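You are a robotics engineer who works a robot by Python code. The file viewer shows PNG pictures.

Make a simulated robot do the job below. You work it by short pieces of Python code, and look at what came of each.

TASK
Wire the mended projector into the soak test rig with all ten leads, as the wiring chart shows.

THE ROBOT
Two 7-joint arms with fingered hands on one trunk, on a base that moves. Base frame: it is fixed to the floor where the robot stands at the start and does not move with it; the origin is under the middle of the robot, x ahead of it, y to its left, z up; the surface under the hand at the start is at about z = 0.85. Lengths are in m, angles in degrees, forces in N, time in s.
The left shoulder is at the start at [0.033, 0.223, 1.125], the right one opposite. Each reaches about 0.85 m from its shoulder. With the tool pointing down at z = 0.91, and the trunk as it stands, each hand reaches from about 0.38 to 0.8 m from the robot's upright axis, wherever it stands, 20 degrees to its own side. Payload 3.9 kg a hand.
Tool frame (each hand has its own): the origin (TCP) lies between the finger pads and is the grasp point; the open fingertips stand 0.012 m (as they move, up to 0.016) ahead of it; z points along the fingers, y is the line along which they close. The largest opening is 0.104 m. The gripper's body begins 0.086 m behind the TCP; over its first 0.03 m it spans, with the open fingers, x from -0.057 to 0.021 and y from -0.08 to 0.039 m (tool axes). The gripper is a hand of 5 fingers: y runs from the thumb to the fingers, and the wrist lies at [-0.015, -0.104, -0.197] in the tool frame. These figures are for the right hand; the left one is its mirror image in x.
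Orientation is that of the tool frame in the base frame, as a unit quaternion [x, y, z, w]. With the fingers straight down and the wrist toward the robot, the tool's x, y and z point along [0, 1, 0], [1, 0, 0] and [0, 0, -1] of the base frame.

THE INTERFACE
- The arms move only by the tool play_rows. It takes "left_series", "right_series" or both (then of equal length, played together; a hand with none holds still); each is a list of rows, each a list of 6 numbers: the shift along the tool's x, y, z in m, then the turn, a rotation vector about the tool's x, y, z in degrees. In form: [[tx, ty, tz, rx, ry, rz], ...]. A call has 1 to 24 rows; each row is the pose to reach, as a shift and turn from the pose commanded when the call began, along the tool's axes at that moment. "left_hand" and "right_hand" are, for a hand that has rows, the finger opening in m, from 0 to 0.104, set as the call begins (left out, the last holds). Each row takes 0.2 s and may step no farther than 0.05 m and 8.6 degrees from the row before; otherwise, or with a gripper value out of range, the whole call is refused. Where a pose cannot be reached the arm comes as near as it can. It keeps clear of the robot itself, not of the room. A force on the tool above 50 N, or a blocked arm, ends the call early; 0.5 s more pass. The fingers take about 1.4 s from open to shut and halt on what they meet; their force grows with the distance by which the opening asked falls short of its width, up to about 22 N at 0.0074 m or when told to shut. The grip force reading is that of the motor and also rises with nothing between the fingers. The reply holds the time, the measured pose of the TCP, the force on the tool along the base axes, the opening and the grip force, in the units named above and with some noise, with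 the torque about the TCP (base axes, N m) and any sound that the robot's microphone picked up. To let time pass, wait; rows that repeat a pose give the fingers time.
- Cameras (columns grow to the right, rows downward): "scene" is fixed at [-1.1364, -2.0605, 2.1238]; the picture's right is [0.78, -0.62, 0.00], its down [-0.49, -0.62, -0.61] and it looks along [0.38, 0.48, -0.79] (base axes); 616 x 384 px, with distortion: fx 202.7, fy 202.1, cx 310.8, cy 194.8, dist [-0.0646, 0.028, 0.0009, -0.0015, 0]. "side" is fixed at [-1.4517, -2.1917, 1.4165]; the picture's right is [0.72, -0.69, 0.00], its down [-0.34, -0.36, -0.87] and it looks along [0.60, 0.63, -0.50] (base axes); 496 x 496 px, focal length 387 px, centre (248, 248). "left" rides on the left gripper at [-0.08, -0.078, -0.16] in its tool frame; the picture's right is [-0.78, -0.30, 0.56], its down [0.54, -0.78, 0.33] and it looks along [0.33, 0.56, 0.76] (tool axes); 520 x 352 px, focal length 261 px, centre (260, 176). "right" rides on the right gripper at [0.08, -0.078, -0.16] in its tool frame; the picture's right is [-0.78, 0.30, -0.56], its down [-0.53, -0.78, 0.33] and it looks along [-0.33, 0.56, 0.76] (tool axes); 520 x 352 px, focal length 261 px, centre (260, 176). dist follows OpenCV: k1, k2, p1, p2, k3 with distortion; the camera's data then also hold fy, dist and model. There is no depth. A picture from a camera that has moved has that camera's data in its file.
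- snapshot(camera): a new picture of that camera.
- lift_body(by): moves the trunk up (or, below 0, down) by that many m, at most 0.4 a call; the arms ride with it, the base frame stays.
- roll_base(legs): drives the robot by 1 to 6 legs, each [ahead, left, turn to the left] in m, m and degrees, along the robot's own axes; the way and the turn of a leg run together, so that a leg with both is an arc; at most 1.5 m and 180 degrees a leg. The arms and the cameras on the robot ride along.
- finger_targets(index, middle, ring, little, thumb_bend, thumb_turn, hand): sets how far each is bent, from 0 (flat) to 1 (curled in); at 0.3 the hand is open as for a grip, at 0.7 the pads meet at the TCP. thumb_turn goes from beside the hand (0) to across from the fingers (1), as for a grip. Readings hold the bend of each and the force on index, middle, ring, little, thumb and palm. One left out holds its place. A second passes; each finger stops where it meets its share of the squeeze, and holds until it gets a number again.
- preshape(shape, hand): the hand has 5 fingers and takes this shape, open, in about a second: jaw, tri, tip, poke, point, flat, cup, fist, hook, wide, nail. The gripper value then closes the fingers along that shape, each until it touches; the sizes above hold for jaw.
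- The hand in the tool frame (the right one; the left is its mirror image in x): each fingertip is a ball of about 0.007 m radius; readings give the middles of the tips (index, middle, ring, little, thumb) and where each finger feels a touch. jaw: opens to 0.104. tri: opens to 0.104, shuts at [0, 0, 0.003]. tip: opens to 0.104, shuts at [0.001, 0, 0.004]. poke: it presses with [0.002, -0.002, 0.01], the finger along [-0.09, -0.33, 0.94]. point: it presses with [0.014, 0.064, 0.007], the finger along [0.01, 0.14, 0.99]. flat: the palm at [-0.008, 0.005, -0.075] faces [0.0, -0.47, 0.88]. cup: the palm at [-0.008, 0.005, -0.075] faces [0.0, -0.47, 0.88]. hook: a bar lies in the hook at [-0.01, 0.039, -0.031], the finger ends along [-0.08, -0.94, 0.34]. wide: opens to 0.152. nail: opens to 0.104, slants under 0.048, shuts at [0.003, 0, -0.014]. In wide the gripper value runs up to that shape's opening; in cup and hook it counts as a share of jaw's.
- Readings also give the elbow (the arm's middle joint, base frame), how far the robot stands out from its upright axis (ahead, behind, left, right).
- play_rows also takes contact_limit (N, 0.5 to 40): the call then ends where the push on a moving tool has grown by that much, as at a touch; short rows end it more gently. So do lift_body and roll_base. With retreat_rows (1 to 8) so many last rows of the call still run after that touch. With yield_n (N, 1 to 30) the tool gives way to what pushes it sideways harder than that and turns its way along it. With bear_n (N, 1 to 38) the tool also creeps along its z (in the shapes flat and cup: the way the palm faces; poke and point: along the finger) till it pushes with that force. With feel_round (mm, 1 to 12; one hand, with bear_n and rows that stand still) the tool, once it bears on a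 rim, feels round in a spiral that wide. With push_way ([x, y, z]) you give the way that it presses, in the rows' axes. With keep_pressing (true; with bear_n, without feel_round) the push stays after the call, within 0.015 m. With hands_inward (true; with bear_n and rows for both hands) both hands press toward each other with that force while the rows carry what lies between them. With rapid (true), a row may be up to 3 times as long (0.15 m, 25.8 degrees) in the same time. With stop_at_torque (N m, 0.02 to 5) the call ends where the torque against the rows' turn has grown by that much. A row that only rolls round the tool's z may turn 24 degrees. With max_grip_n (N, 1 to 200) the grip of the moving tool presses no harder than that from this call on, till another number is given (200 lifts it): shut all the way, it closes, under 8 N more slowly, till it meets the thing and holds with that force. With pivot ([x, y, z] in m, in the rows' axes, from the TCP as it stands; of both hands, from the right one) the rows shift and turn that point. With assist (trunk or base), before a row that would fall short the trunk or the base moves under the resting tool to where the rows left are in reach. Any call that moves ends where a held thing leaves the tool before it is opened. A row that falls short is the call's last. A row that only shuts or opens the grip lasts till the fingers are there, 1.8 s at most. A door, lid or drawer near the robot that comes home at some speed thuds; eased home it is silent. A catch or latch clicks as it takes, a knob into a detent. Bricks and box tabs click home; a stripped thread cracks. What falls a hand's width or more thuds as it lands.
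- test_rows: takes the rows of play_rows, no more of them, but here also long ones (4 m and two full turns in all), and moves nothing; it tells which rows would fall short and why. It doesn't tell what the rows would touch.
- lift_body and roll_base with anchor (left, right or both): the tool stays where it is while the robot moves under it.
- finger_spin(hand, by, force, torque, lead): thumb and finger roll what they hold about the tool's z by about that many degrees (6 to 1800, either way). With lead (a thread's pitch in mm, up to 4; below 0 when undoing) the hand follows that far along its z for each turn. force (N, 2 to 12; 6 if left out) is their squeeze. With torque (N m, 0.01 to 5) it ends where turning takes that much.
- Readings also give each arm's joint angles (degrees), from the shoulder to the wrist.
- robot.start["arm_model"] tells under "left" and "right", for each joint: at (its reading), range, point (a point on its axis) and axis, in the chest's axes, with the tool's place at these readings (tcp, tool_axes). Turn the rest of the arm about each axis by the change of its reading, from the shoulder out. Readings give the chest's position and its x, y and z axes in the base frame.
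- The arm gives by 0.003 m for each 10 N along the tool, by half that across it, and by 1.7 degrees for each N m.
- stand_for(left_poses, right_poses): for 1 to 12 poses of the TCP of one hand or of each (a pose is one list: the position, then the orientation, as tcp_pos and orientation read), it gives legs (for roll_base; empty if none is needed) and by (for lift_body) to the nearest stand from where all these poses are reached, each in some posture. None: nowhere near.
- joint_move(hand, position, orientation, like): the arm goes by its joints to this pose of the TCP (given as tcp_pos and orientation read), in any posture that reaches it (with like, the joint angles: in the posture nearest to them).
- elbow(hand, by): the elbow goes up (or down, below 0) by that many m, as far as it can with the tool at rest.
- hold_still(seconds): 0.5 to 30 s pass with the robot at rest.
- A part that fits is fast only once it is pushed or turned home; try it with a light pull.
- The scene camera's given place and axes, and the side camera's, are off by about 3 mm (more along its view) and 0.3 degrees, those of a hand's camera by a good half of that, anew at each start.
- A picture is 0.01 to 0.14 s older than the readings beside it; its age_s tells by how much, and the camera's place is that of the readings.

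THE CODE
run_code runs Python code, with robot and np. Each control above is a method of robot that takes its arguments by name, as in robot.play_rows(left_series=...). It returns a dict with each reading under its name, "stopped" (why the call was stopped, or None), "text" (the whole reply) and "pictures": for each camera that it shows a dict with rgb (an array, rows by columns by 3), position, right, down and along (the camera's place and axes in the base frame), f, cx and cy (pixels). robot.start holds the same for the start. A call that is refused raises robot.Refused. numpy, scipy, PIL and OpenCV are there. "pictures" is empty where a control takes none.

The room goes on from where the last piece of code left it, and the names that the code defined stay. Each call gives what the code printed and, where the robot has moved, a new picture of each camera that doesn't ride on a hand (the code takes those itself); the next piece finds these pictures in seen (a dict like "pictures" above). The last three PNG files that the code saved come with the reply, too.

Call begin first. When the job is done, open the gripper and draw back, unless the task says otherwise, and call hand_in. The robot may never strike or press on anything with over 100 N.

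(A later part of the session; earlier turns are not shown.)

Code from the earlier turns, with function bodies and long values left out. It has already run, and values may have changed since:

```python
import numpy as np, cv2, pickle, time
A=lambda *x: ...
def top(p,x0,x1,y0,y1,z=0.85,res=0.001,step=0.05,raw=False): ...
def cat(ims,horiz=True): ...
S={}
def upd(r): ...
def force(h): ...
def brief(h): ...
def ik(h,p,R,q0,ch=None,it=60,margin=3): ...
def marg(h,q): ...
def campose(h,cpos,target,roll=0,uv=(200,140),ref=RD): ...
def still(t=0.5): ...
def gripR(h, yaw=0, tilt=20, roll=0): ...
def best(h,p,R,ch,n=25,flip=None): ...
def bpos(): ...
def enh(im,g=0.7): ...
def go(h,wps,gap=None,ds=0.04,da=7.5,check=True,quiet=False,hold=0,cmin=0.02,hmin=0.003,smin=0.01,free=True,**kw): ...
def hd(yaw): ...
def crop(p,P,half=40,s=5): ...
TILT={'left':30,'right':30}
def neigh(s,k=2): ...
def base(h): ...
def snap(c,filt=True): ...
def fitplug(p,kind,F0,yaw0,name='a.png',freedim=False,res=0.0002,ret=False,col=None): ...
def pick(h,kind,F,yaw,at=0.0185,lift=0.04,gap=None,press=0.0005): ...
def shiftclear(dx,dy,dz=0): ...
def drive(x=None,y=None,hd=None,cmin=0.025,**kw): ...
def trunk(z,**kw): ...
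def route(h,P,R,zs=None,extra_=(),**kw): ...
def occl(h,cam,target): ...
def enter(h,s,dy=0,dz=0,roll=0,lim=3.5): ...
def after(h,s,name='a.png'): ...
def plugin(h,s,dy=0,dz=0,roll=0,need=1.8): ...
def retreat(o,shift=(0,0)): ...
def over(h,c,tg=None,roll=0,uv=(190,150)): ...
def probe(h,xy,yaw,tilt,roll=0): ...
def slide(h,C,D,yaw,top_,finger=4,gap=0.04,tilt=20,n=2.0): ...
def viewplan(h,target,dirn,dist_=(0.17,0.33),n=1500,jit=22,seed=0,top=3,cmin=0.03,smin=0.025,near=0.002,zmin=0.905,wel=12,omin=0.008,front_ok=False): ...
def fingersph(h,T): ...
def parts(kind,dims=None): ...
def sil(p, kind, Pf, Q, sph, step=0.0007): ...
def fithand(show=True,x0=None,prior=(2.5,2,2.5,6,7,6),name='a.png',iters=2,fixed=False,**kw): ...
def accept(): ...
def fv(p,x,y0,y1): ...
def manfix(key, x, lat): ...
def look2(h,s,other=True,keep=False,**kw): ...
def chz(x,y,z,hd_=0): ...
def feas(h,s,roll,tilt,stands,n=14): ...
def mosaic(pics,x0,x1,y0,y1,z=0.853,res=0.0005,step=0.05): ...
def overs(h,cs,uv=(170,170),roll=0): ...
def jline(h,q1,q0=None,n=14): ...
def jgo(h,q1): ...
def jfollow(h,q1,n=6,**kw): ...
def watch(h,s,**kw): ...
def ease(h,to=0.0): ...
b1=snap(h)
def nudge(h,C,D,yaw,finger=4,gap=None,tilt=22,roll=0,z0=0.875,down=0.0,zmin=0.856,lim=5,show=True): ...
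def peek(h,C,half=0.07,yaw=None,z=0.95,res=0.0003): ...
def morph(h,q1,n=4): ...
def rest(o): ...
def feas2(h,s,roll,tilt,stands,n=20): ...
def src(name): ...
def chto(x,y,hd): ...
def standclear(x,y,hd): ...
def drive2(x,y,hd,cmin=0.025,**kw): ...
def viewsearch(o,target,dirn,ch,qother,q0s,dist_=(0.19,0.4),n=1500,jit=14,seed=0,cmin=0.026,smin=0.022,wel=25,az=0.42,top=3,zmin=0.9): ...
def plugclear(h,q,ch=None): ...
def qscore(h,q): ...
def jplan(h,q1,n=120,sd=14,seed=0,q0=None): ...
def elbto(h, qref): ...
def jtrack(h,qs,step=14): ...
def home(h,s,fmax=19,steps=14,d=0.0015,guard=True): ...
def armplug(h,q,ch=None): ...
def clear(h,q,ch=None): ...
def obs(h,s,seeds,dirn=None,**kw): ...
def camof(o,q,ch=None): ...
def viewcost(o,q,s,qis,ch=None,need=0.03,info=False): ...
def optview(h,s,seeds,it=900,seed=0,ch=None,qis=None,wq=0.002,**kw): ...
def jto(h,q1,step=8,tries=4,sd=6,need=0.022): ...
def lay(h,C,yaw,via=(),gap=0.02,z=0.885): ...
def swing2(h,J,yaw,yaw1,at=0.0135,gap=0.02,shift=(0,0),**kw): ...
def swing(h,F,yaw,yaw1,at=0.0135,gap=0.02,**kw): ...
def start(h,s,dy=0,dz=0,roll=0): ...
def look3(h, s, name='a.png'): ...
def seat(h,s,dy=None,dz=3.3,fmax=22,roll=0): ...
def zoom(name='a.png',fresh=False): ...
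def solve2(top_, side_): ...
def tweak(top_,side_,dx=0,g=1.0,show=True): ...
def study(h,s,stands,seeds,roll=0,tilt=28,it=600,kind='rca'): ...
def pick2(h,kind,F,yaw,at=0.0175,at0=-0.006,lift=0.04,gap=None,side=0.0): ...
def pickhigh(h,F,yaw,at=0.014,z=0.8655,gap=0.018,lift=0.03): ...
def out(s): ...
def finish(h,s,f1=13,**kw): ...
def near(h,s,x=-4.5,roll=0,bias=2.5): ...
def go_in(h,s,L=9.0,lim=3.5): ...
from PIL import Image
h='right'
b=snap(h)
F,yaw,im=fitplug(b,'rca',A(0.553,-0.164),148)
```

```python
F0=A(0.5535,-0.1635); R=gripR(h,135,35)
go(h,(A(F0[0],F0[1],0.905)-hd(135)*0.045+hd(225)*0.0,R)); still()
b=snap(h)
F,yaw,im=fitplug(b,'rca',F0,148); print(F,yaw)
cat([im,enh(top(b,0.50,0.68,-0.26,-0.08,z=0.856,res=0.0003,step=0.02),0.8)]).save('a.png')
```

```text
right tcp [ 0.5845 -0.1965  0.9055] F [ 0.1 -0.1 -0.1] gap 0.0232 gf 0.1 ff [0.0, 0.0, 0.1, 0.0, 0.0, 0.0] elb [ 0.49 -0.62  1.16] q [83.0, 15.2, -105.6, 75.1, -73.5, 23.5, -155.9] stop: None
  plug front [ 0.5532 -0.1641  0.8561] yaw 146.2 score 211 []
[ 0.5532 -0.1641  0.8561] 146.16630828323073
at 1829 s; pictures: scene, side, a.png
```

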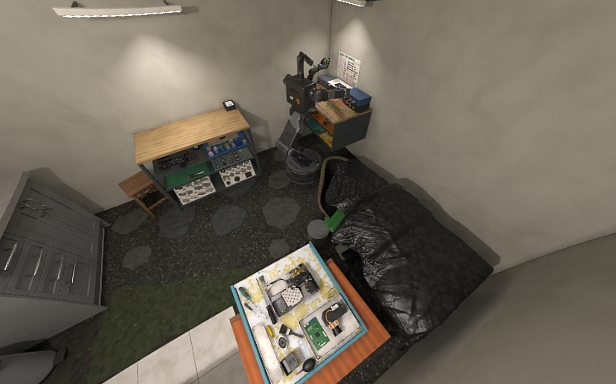

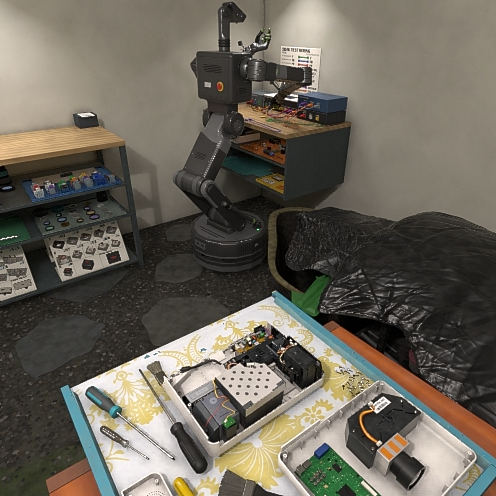

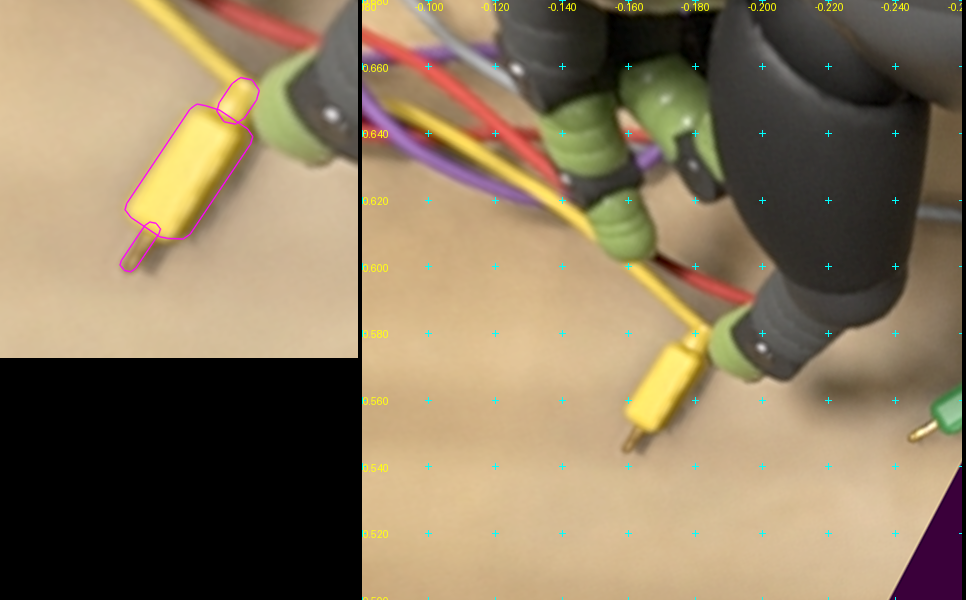

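```python
C=A(F[0],F[1],0)-hd(yaw)*0.017; yw=137; F1=C+hd(yw)*0.017
im=pick(h,'rca',F1,yw,at=0.017,gap=0.021,press=0.0005,lift=0.035); im.save('a.png')
```

```text
>> stopped in row 9 (right hand): the force on the tool changed by as much as was asked; the commanded pose now lies on the row's line, as far along as the tool got
right tcp [ 0.57   -0.1748  0.8626] F [-0.1 -0.7  0.6] gap 0.0219 gf 0.0 ff [0.0, 0.0, 0.0, 0.1, 1.5, 0.0] elb [ 0.48 -0.6   1.13] q [76.9, 10.6, -104.3, 69.3, -73.7, 22.9, -160.9] stop: stopped in row 9 (right hand): the force on the tool changed by as much as was asked; the commanded pose now lies on the row's line, as far along as the tool got
right tcp [ 0.5701 -0.1749  0.8628] F [-0.2 -1.   1.1] gap 0.0069 gf 3.4 ff [4.0, 0.0, 0.0, 0.0, 5.3, 0.0] elb [ 0.48 -0.6   1.13] q [76.9, 10.7, -104.3, 69.3, -73.7, 22.9, -160.9] stop: None
right tcp [ 0.57   -0.1749  0.8626] F [0.1 0.9 1.6] gap 0.0051 gf 10.0 ff [10.1, 0.1, 0.0, 0.0, 11.3, 0.1] elb [ 0.48 -0.6   1.13] q [76.9, 10.7, -104.3, 69.3, -73.7, 22.9, -160.9] stop: None
right tcp [ 0.5676 -0.1754  0.8973] F [ 0.3  1.  -0.5] gap 0.0048 gf 9.8 ff [10.1, 0.0, 0.0, 0.0, 9.9, 0.0] elb [ 0.49 -0.61  1.15] q [81.1, 12.2, -104.5, 73.6, -74.7, 23.8, -156.7] stop: None
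at 1839 s; pictures: scene, side, a.png
```

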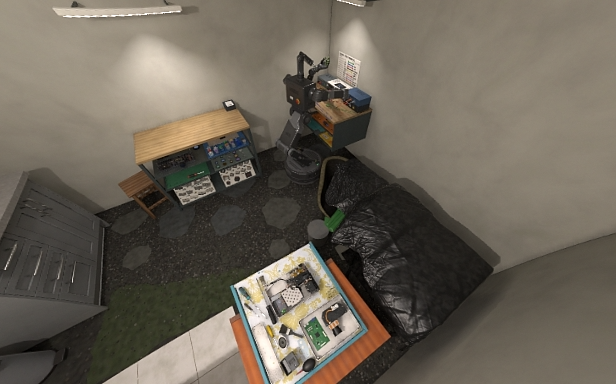

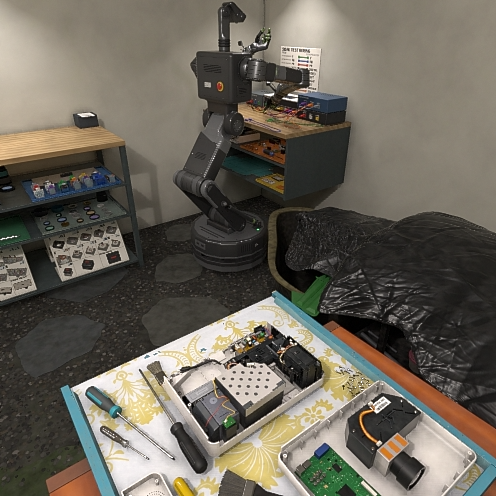

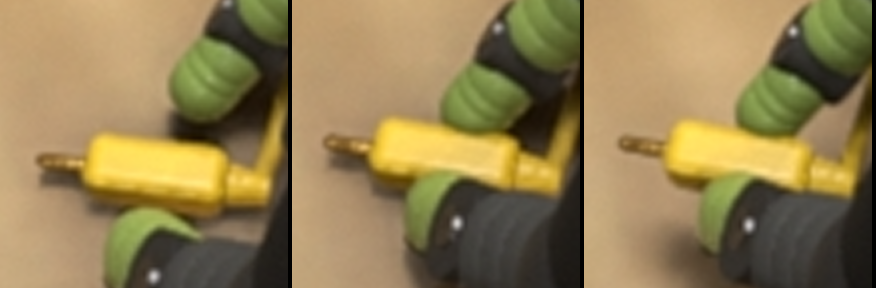

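```python
r=go(h,[(A(0.575,-0.16,0.94),gripR(h,132,40)),(A(0.595,-0.13,0.975),gripR(h,110,45)),(A(0.605,-0.115,0.985),gripR(h,85,45))],ds=0.01,da=5,contact_limit=3); still()
b0=snap(h); Image.fromarray(b0['rgb']).resize((1040,704)).save('a.png')
```

```text
right tcp [ 0.6037 -0.1135  0.9854] F [0.3 1.  0.6] gap 0.0035 gf 21.8 ff [20.9, 0.1, 0.1, 0.0, 20.9, 0.1] elb [ 0.48 -0.56  1.16] q [82.3, 3.2, -96.8, 85.3, -152.4, 57.0, -45.0] stop: None
at 1845 s; pictures: scene, side, a.png
```

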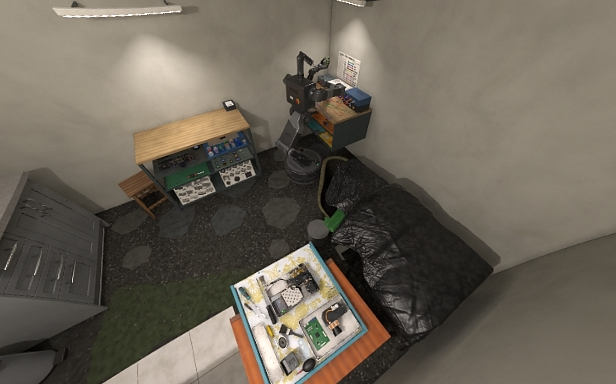

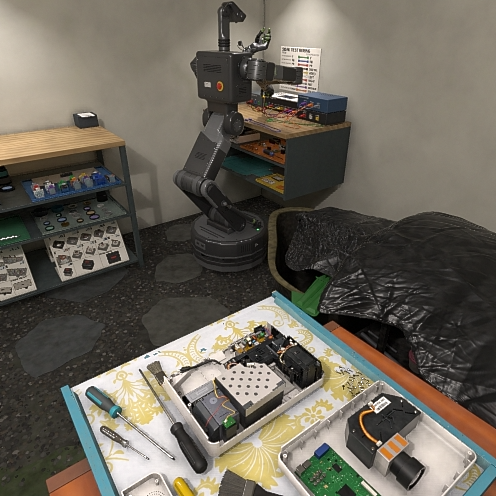

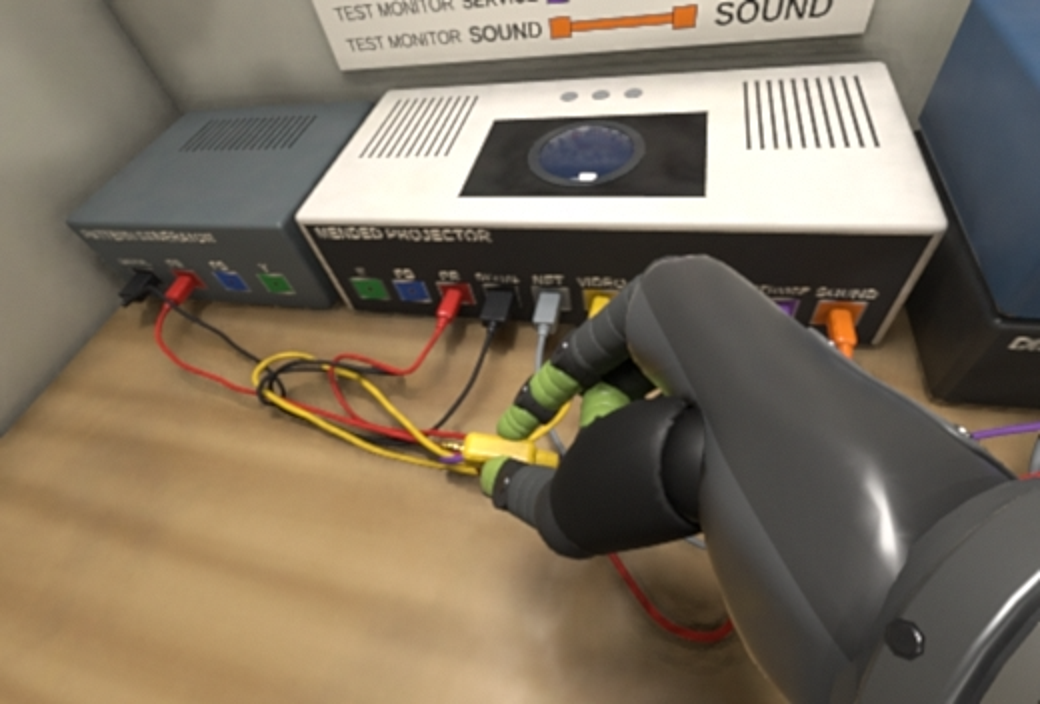

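```python
enh(crop(b0,A(0.69,0.05,0.86),64,9),0.8).save('a.png')
r=go(h,[(A(0.625,-0.115,0.985),gripR(h,50,45)),(A(0.645,-0.15,0.985),gripR(h,20,42))],ds=0.01,da=5,contact_limit=3); still()
b1=snap(h); Image.fromarray(b1['rgb']).resize((1040,704)).save('b.png')
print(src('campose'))
```

```text
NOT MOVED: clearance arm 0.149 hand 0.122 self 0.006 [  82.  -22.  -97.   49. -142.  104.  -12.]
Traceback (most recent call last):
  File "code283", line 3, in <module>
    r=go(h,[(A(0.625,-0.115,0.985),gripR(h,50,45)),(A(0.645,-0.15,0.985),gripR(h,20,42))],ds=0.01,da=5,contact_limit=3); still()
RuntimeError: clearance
at 1845 s; pictures: a.png
```

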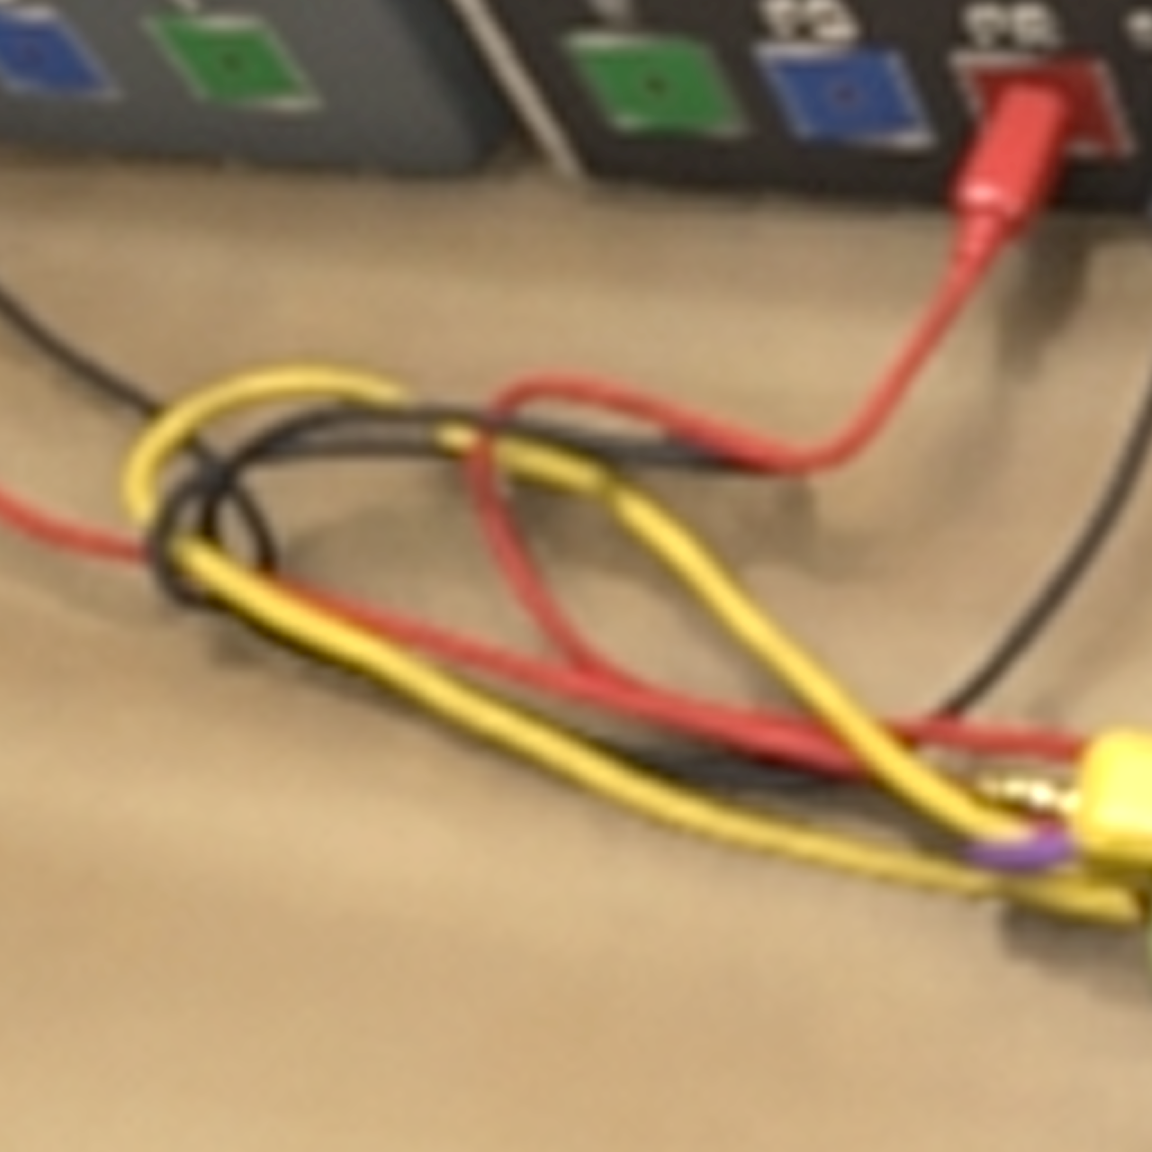

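```python
r=go(h,[(A(0.62,-0.15,0.985),gripR(h,55,45)),(A(0.64,-0.20,0.985),gripR(h,30,42)),(A(0.635,-0.25,0.985),gripR(h,12,40))],ds=0.008,da=5,contact_limit=3); still()
b1=snap(h); Image.fromarray(b1['rgb']).resize((1040,704)).save('b.png')
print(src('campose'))
```

```text
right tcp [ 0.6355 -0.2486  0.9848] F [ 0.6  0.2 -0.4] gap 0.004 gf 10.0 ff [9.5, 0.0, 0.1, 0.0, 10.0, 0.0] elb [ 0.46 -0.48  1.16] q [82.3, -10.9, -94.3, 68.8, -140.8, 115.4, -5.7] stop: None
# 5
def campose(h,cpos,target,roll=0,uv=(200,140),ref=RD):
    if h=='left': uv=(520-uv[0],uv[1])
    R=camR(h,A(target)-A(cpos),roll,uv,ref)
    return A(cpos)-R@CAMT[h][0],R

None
at 1852 s; pictures: scene, side, b.png
```

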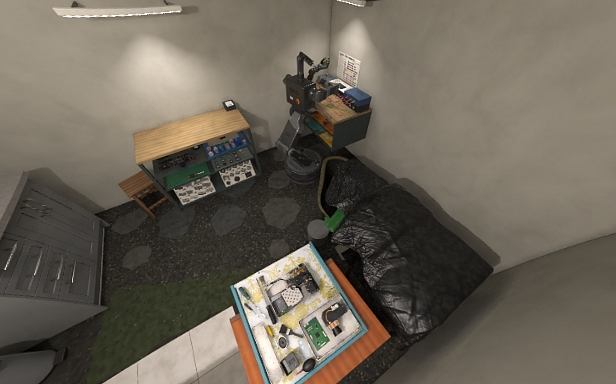

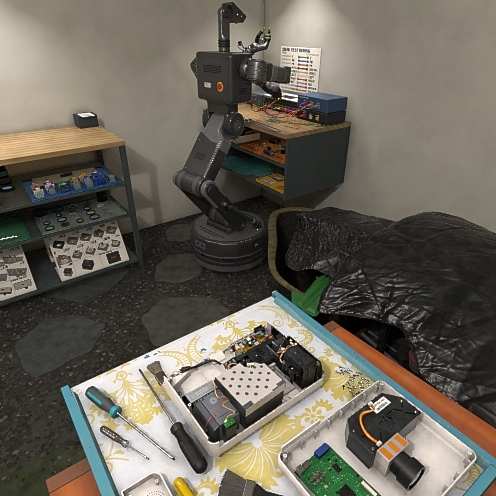

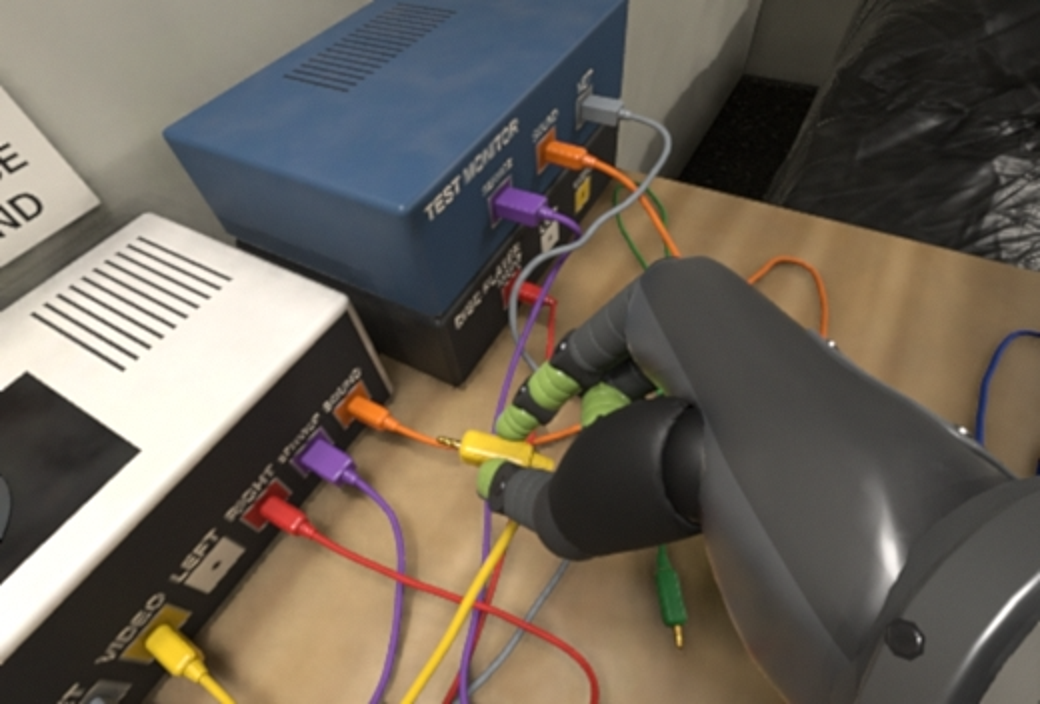

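```python
for p,yw in [((0.60,-0.33,0.99),0),((0.565,-0.41,0.99),-10),((0.56,-0.47,0.985),-12)]:
    r=go(h,(A(p),gripR(h,yw,40)),ds=0.008,da=5,contact_limit=3); still(); print(force(h).round(1))
    if r['stopped']: break
b1=snap(h); Image.fromarray(b1['rgb']).resize((1040,704)).save('b.png')
```

```text
right tcp [ 0.5989 -0.331   0.9895] F [ 0.5  1.1 -0.2] gap 0.004 gf 10.5 ff [9.3, 0.0, 0.0, 0.0, 10.0, 0.0] elb [ 0.48 -0.52  1.22] q [95.6, -4.2, -108.7, 84.8, -112.2, 116.0, 19.2] stop: None
[-0.3  0.6 -0.6]
right tcp [ 0.5648 -0.4103  0.9903] F [ 0.2  1.1 -0.1] gap 0.0033 gf 10.5 ff [9.4, 0.0, 0.0, 0.0, 10.6, 0.1] elb [ 0.48 -0.55  1.28] q [105.7, 1.0, -119.6, 99.0, -94.2, 109.2, 36.9] stop: None
[0.3 0.8 0. ]
right tcp [ 0.5613 -0.4692  0.9848] F [ 0.8  2.7 -0.1] gap 0.0038 gf 21.6 ff [19.5, 0.0, 0.1, 0.1, 23.3, 0.0] elb [ 0.48 -0.6   1.29] q [106.8, 9.2, -122.4, 108.5, -96.1, 108.1, 40.9] stop: None
[2.  3.2 0.3]
at 1864 s; pictures: scene, side, b.png
```

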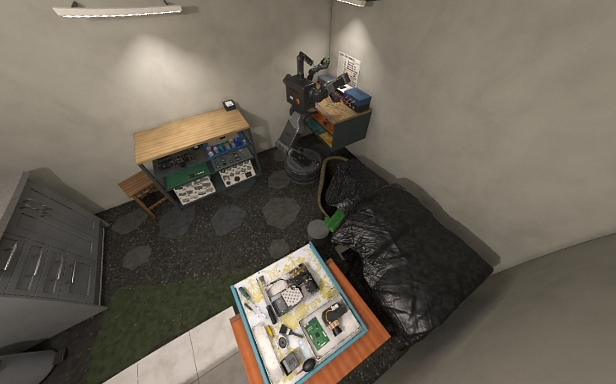

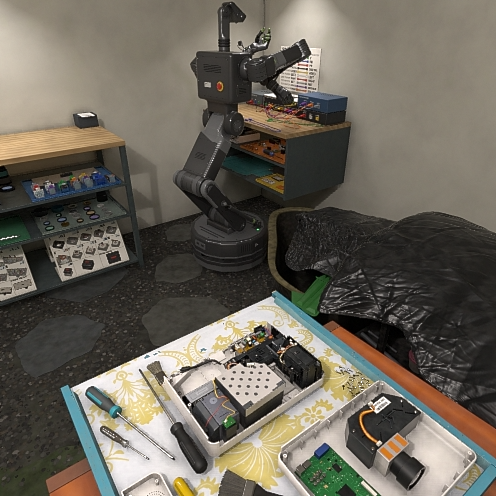

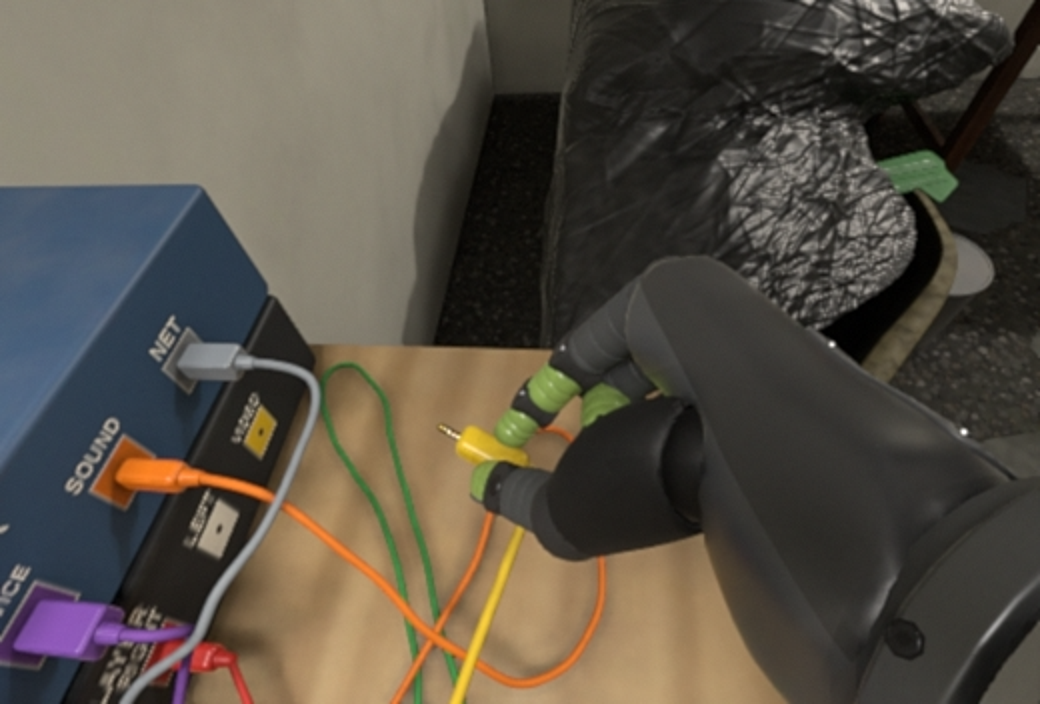

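```python
r=go(h,(A(0.575,-0.43,0.98),gripR(h,-10,40)),ds=0.008,da=5); still(); print(force(h).round(1))
b1=snap(h); Image.fromarray(b1['rgb']).resize((1040,704)).save('b.png')
qc=A(S['left_joint angles'])
for c in [(0.62,-0.02,1.12),(0.58,0.0,1.12),(0.55,-0.03,1.12)]:
  for ro in (-30,0,30):
    P,R=campose('left',c,(0.68,-0.04,0.86),roll=ro,uv=(170,170))
    qs=best('left',P,R,None,8,1) if False else best('left',P,R,chz(*bpos()[:2],1.196,bpos()[2]),8,1)
    qs.sort(key=lambda q:np.abs(q-qc).max())
    print(c,ro,P.round(3),[(q.round(0).tolist(),round(marg('left',q)),round(float(qscore('left',q)),3)) for q in qs[:2]])
```

```text
right tcp [ 0.5754 -0.4312  0.9799] F [ 0.9 -0.2 -1. ] gap 0.0034 gf 9.6 ff [10.0, 0.1, 0.0, 0.1, 10.3, 0.1] elb [ 0.48 -0.56  1.28] q [105.0, 3.9, -121.6, 100.5, -96.7, 107.9, 36.4] stop: None
[-0.1  0.3  0. ]
(0.62, -0.02, 1.12) -30 [0.625 0.028 0.931] [([72.0, 50.0, -67.0, 74.0, -107.0, 71.0, -138.0], 34, 0.07), ([63.0, 46.0, -50.0, 74.0, -116.0, 78.0, -141.0], 31, 0.07)]
(0.62, -0.02, 1.12) 0 [0.66  0.038 0.938] [([110.0, 34.0, -144.0, 56.0, -38.0, 43.0, 168.0], 3, 0.079), ([60.0, 25.0, -14.0, 56.0, -141.0, 91.0, 169.0], 3, 0.079)]
(0.62, -0.02, 1.12) 30 [0.695 0.029 0.947] [([102.0, 24.0, -142.0, 34.0, -26.0, 57.0, 130.0], 5, 0.073), ([74.0, 22.0, -30.0, 34.0, -128.0, 84.0, 137.0], 31, 0.073)]
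(0.58, 0.0, 1.12) -30 [0.613 0.035 0.931] [([66.0, 57.0, -63.0, 81.0, -105.0, 61.0, -140.0], 32, 0.072), ([53.0, 51.0, -41.0, 81.0, -114.0, 71.0, -144.0], 28, 0.072)]
(0.58, 0.0, 1.12) 0 [0.647 0.045 0.942] [([111.0, 43.0, -140.0, 66.0, -41.0, 35.0, 165.0], 7, 0.085), ([53.0, 30.0, -11.0, 66.0, -132.0, 87.0, 169.0], 3, 0.085)]
(0.58, 0.0, 1.12) 30 [0.68  0.037 0.956] [([109.0, 33.0, -144.0, 52.0, -22.0, 44.0, 125.0], 3, 0.092), ([66.0, 31.0, -29.0, 52.0, -118.0, 82.0, 140.0], 32, 0.091)]
(0.55, -0.03, 1.12) -30 [0.598 0.025 0.939] [([66.0, 63.0, -66.0, 95.0, -116.0, 57.0, -126.0], 46, 0.081), ([48.0, 56.0, -40.0, 95.0, -124.0, 67.0, -133.0], 39, 0.081)]
(0.55, -0.03, 1.12) 0 [0.63  0.036 0.955] [([95.0, 57.0, -103.0, 83.0, -93.0, 43.0, -163.0], 9, 0.098), ([70.0, 56.0, -65.0, 83.0, -107.0, 58.0, -167.0], 5, 0.098)]
(0.55, -0.03, 1.12) 30 [0.663 0.027 0.971] [([117.0, 40.0, -143.0, 72.0, -45.0, 31.0, 145.0], 4, 0.113), ([59.0, 37.0, -30.0, 72.0, -122.0, 79.0, 151.0], 21, 0.113)]
at 1867 s; pictures: scene, side, b.png
```

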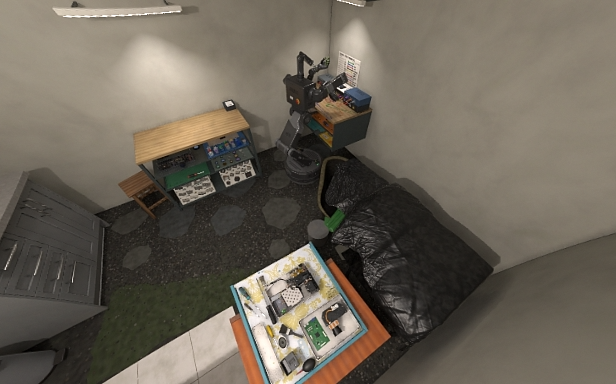

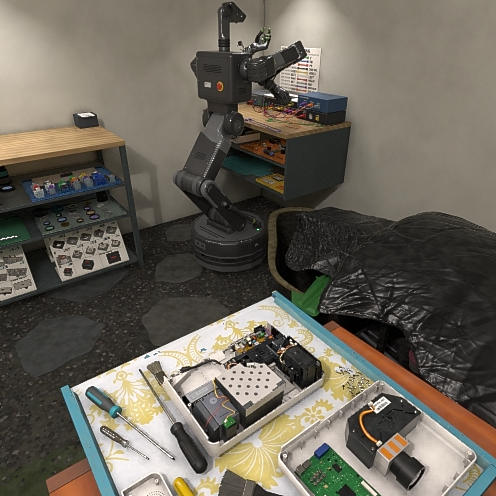

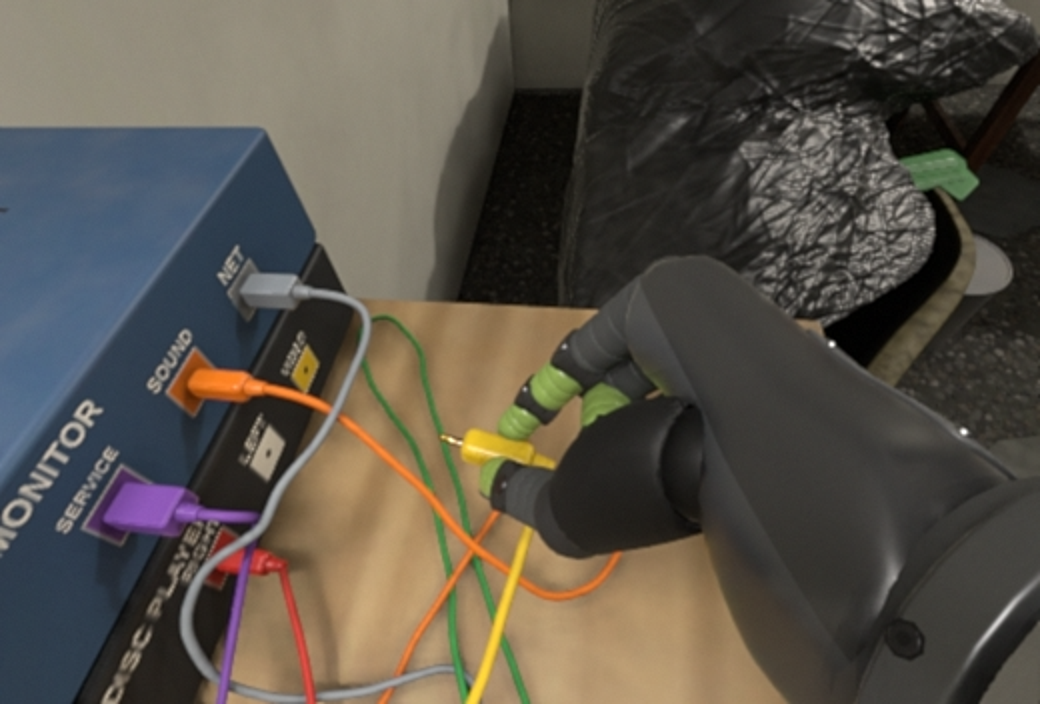

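```python
P,R=campose('left',(0.56,-0.04,1.15),(0.68,-0.04,0.86),roll=-30,uv=(170,170))
q,e=ik('left',P,R,A([55,58,-50,95,-120,62,-130])); print(P,q.round(0),e)
jto('left',q,step=10); still(); a=snap('left')
Image.fromarray(a['rgb']).resize((1040,704)).save('a.png')
enh(top(a,0.56,0.79,-0.25,0.18,z=0.865,res=0.0003,step=0.05),0.8).save('b.png')
```

```text
[0.5945 0.0211 0.9679] [  59.   57.  -52.   93. -120.   71. -130.] 1.4718285207116794e-05
  via [  48.   32.  -28.  112. -124.   54.  -85.] score 0.069 cap 0.045
left tcp [0.5954 0.0222 0.9672] F [-0.5  0.5 -0.2] gap 0.0177 gf 0.1 ff [0.0, 0.2, 0.1, 0.0, 0.1, 0.1] elb [0.21 0.12 1.12] q [59.0, 57.1, -52.4, 93.1, -120.2, 70.2, -129.2] stop: None
at 1880 s; pictures: scene, side, a.png, b.png
```

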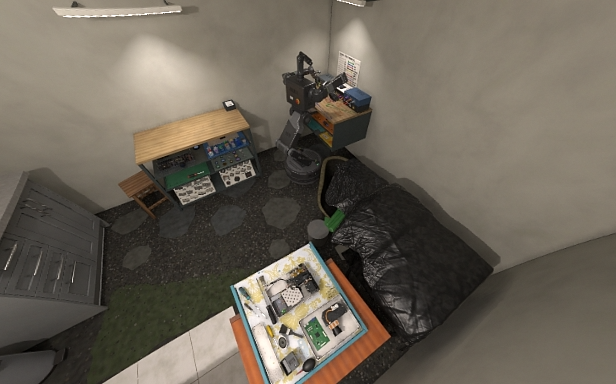

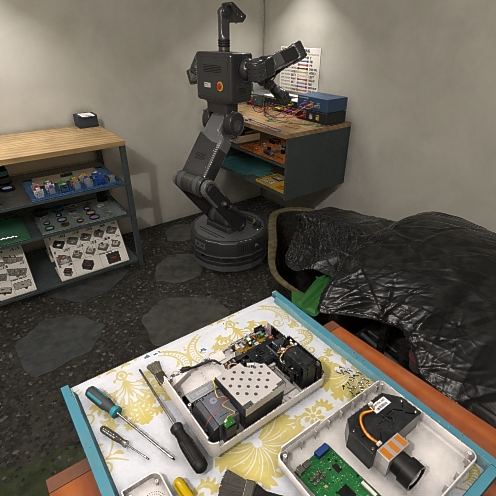

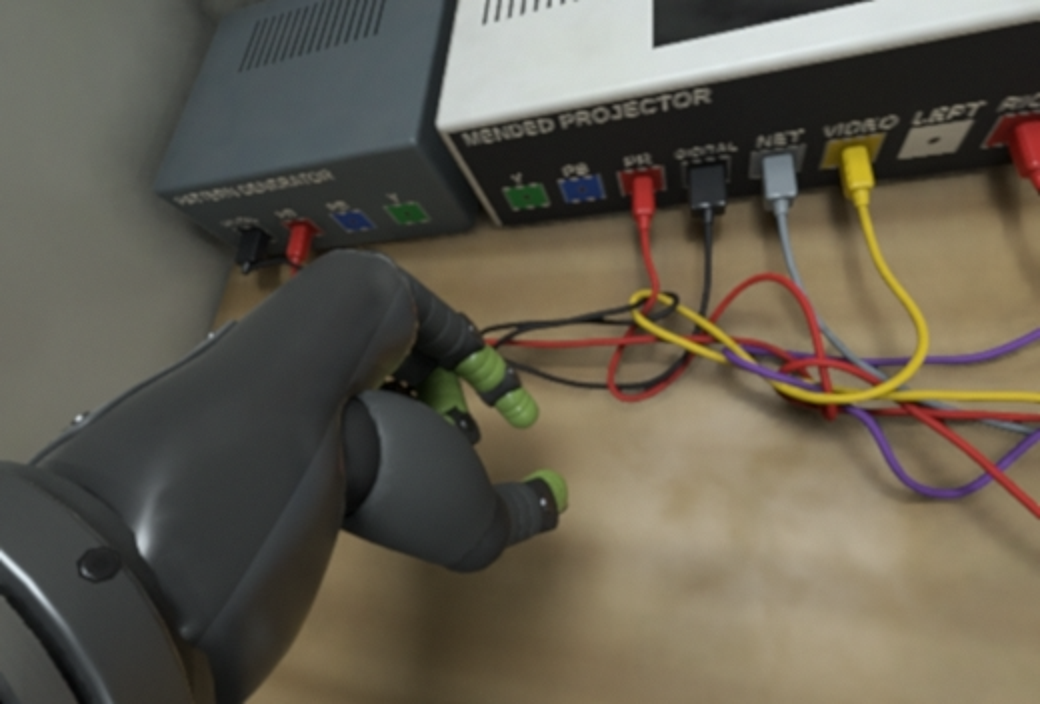

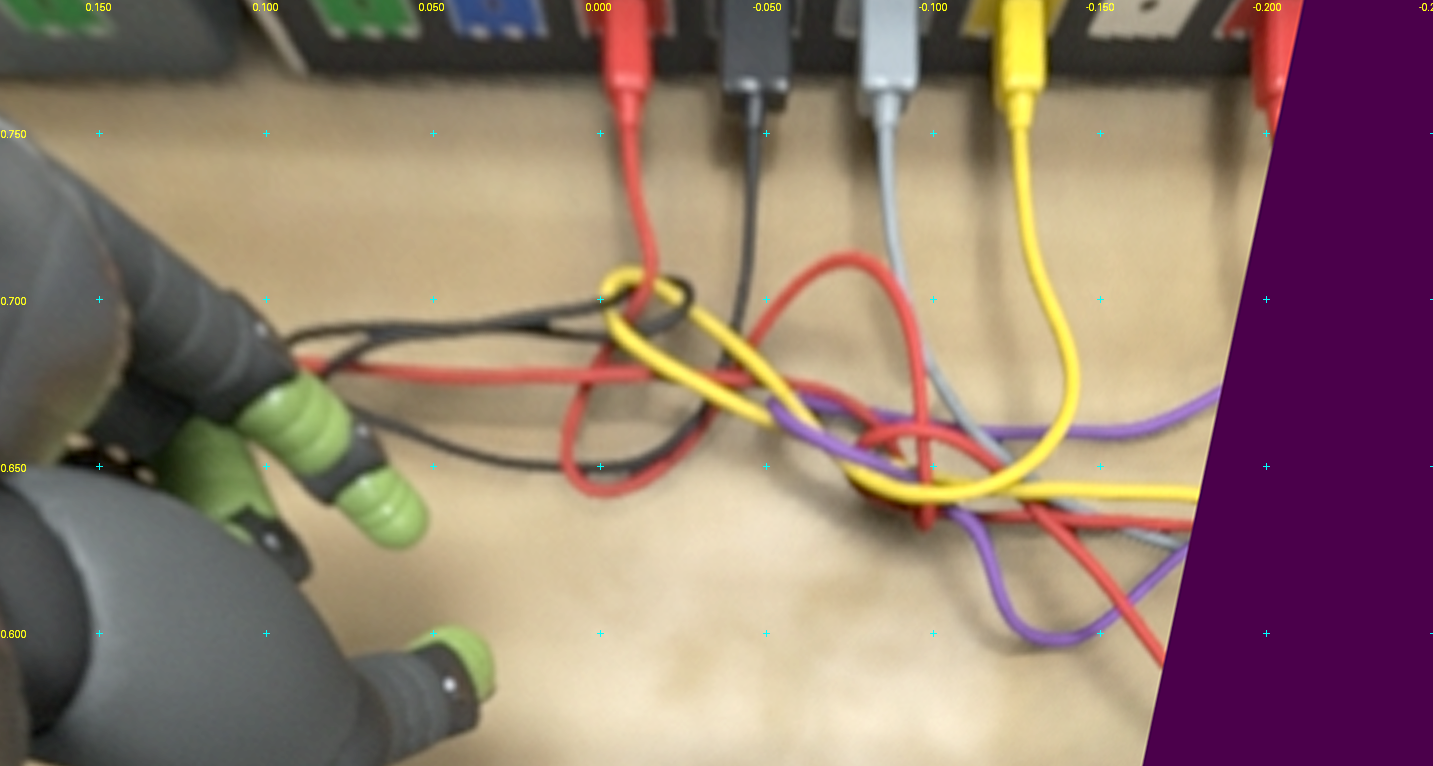

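```python
ims=[]
for c,t in [((0.60,0.10,1.12),(0.69,0.08,0.86)),((0.60,-0.02,1.10),(0.69,-0.02,0.86))]:
    P,R=campose('left',c,t,roll=-30,uv=(170,150)); print(P.round(3))
    P[2]=max(P[2],0.93)
    go('left',(P,R),quiet=True); still(); ims.append(snap('left'))
enh(top(ims[0],0.62,0.79,-0.06,0.32,z=0.865,res=0.00025,step=0.05),0.8).save('a.png')
enh(top(ims[1],0.58,0.76,-0.18,0.10,z=0.865,res=0.0002,step=0.05),0.8).save('b.png')
```

```text
[0.612 0.149 0.932]
[0.615 0.042 0.916]
at 1884 s; pictures: scene, side, a.png, b.png
```

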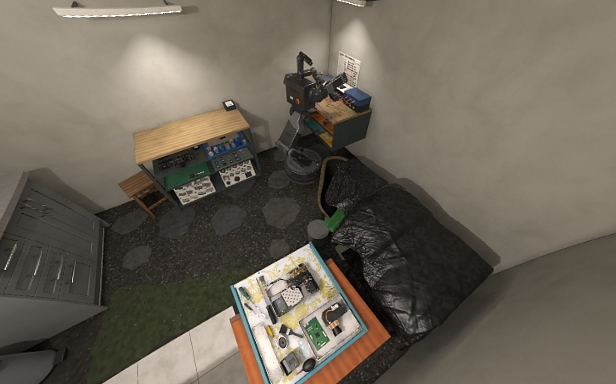

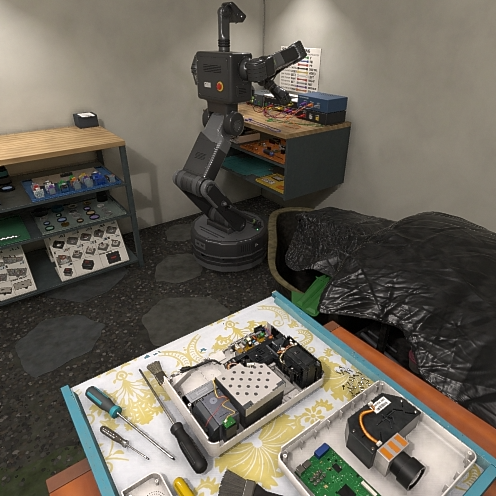

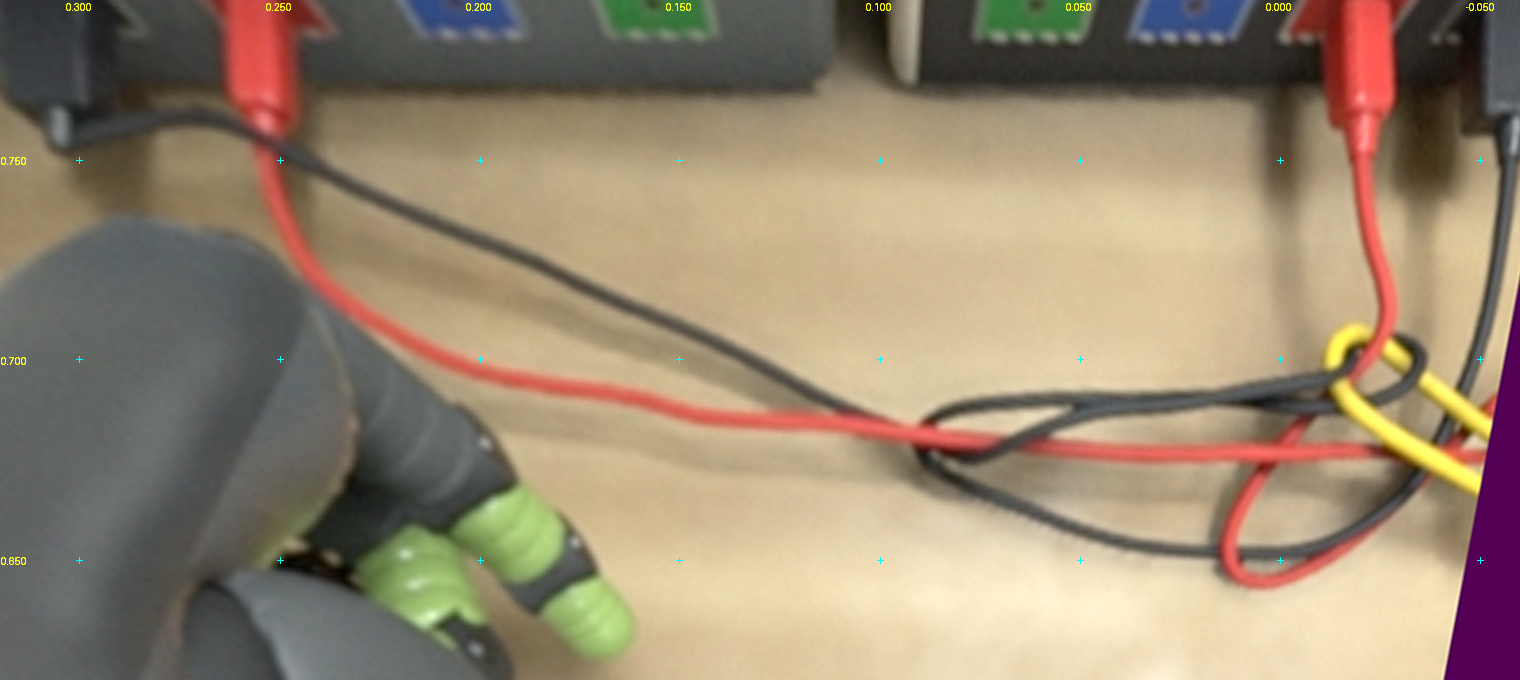

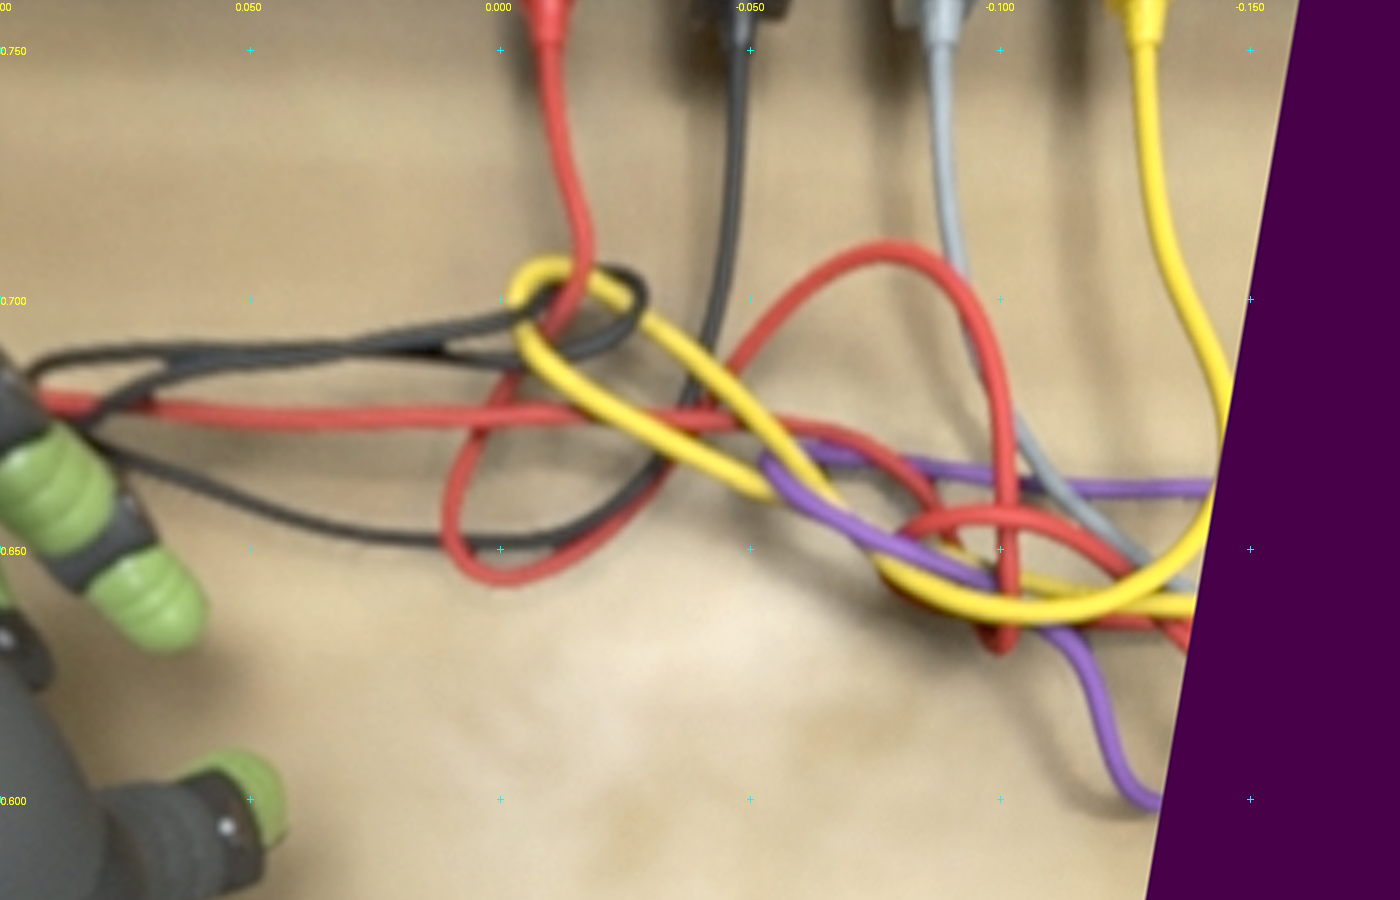

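```python
def tug(h,d,fmax=3.8,n=25,step=0.003,wait=2.0):
    d=A(d)/np.linalg.norm(d)
    for i in range(n):
        P,R=base(h); r=go(h,(P+d*step,R),check=False,quiet=True,hold=1); F=force(h)
        if np.linalg.norm(F)>fmax-0.8:
            still(); F=force(h)
            if np.linalg.norm(F)>fmax: break
    print('at',base(h)[0].round(4),'F',F.round(1),i)
    upd(robot.hold_still(seconds=wait)); print(' after',force(h).round(1))
go(h,(A(0.575,-0.455,0.975),gripR(h,-15,40)),ds=0.005,contact_limit=3,quiet=True)
tug(h,(0,-1,0),fmax=3.6,n=14)
a=snap('left'); b=snap(h)
cat([enh(top(a,0.58,0.76,-0.16,0.10,z=0.865,res=0.0003,step=0.05),0.8),crop(b,b['T'][0],50,5)]).save('a.png')
```

```text
at [ 0.5748 -0.4853  0.9748] F [ 0.2  4.1 -0.5] 9
 after [ 0.9  3.6 -1.4]
at 1897 s; pictures: scene, side, a.png
```

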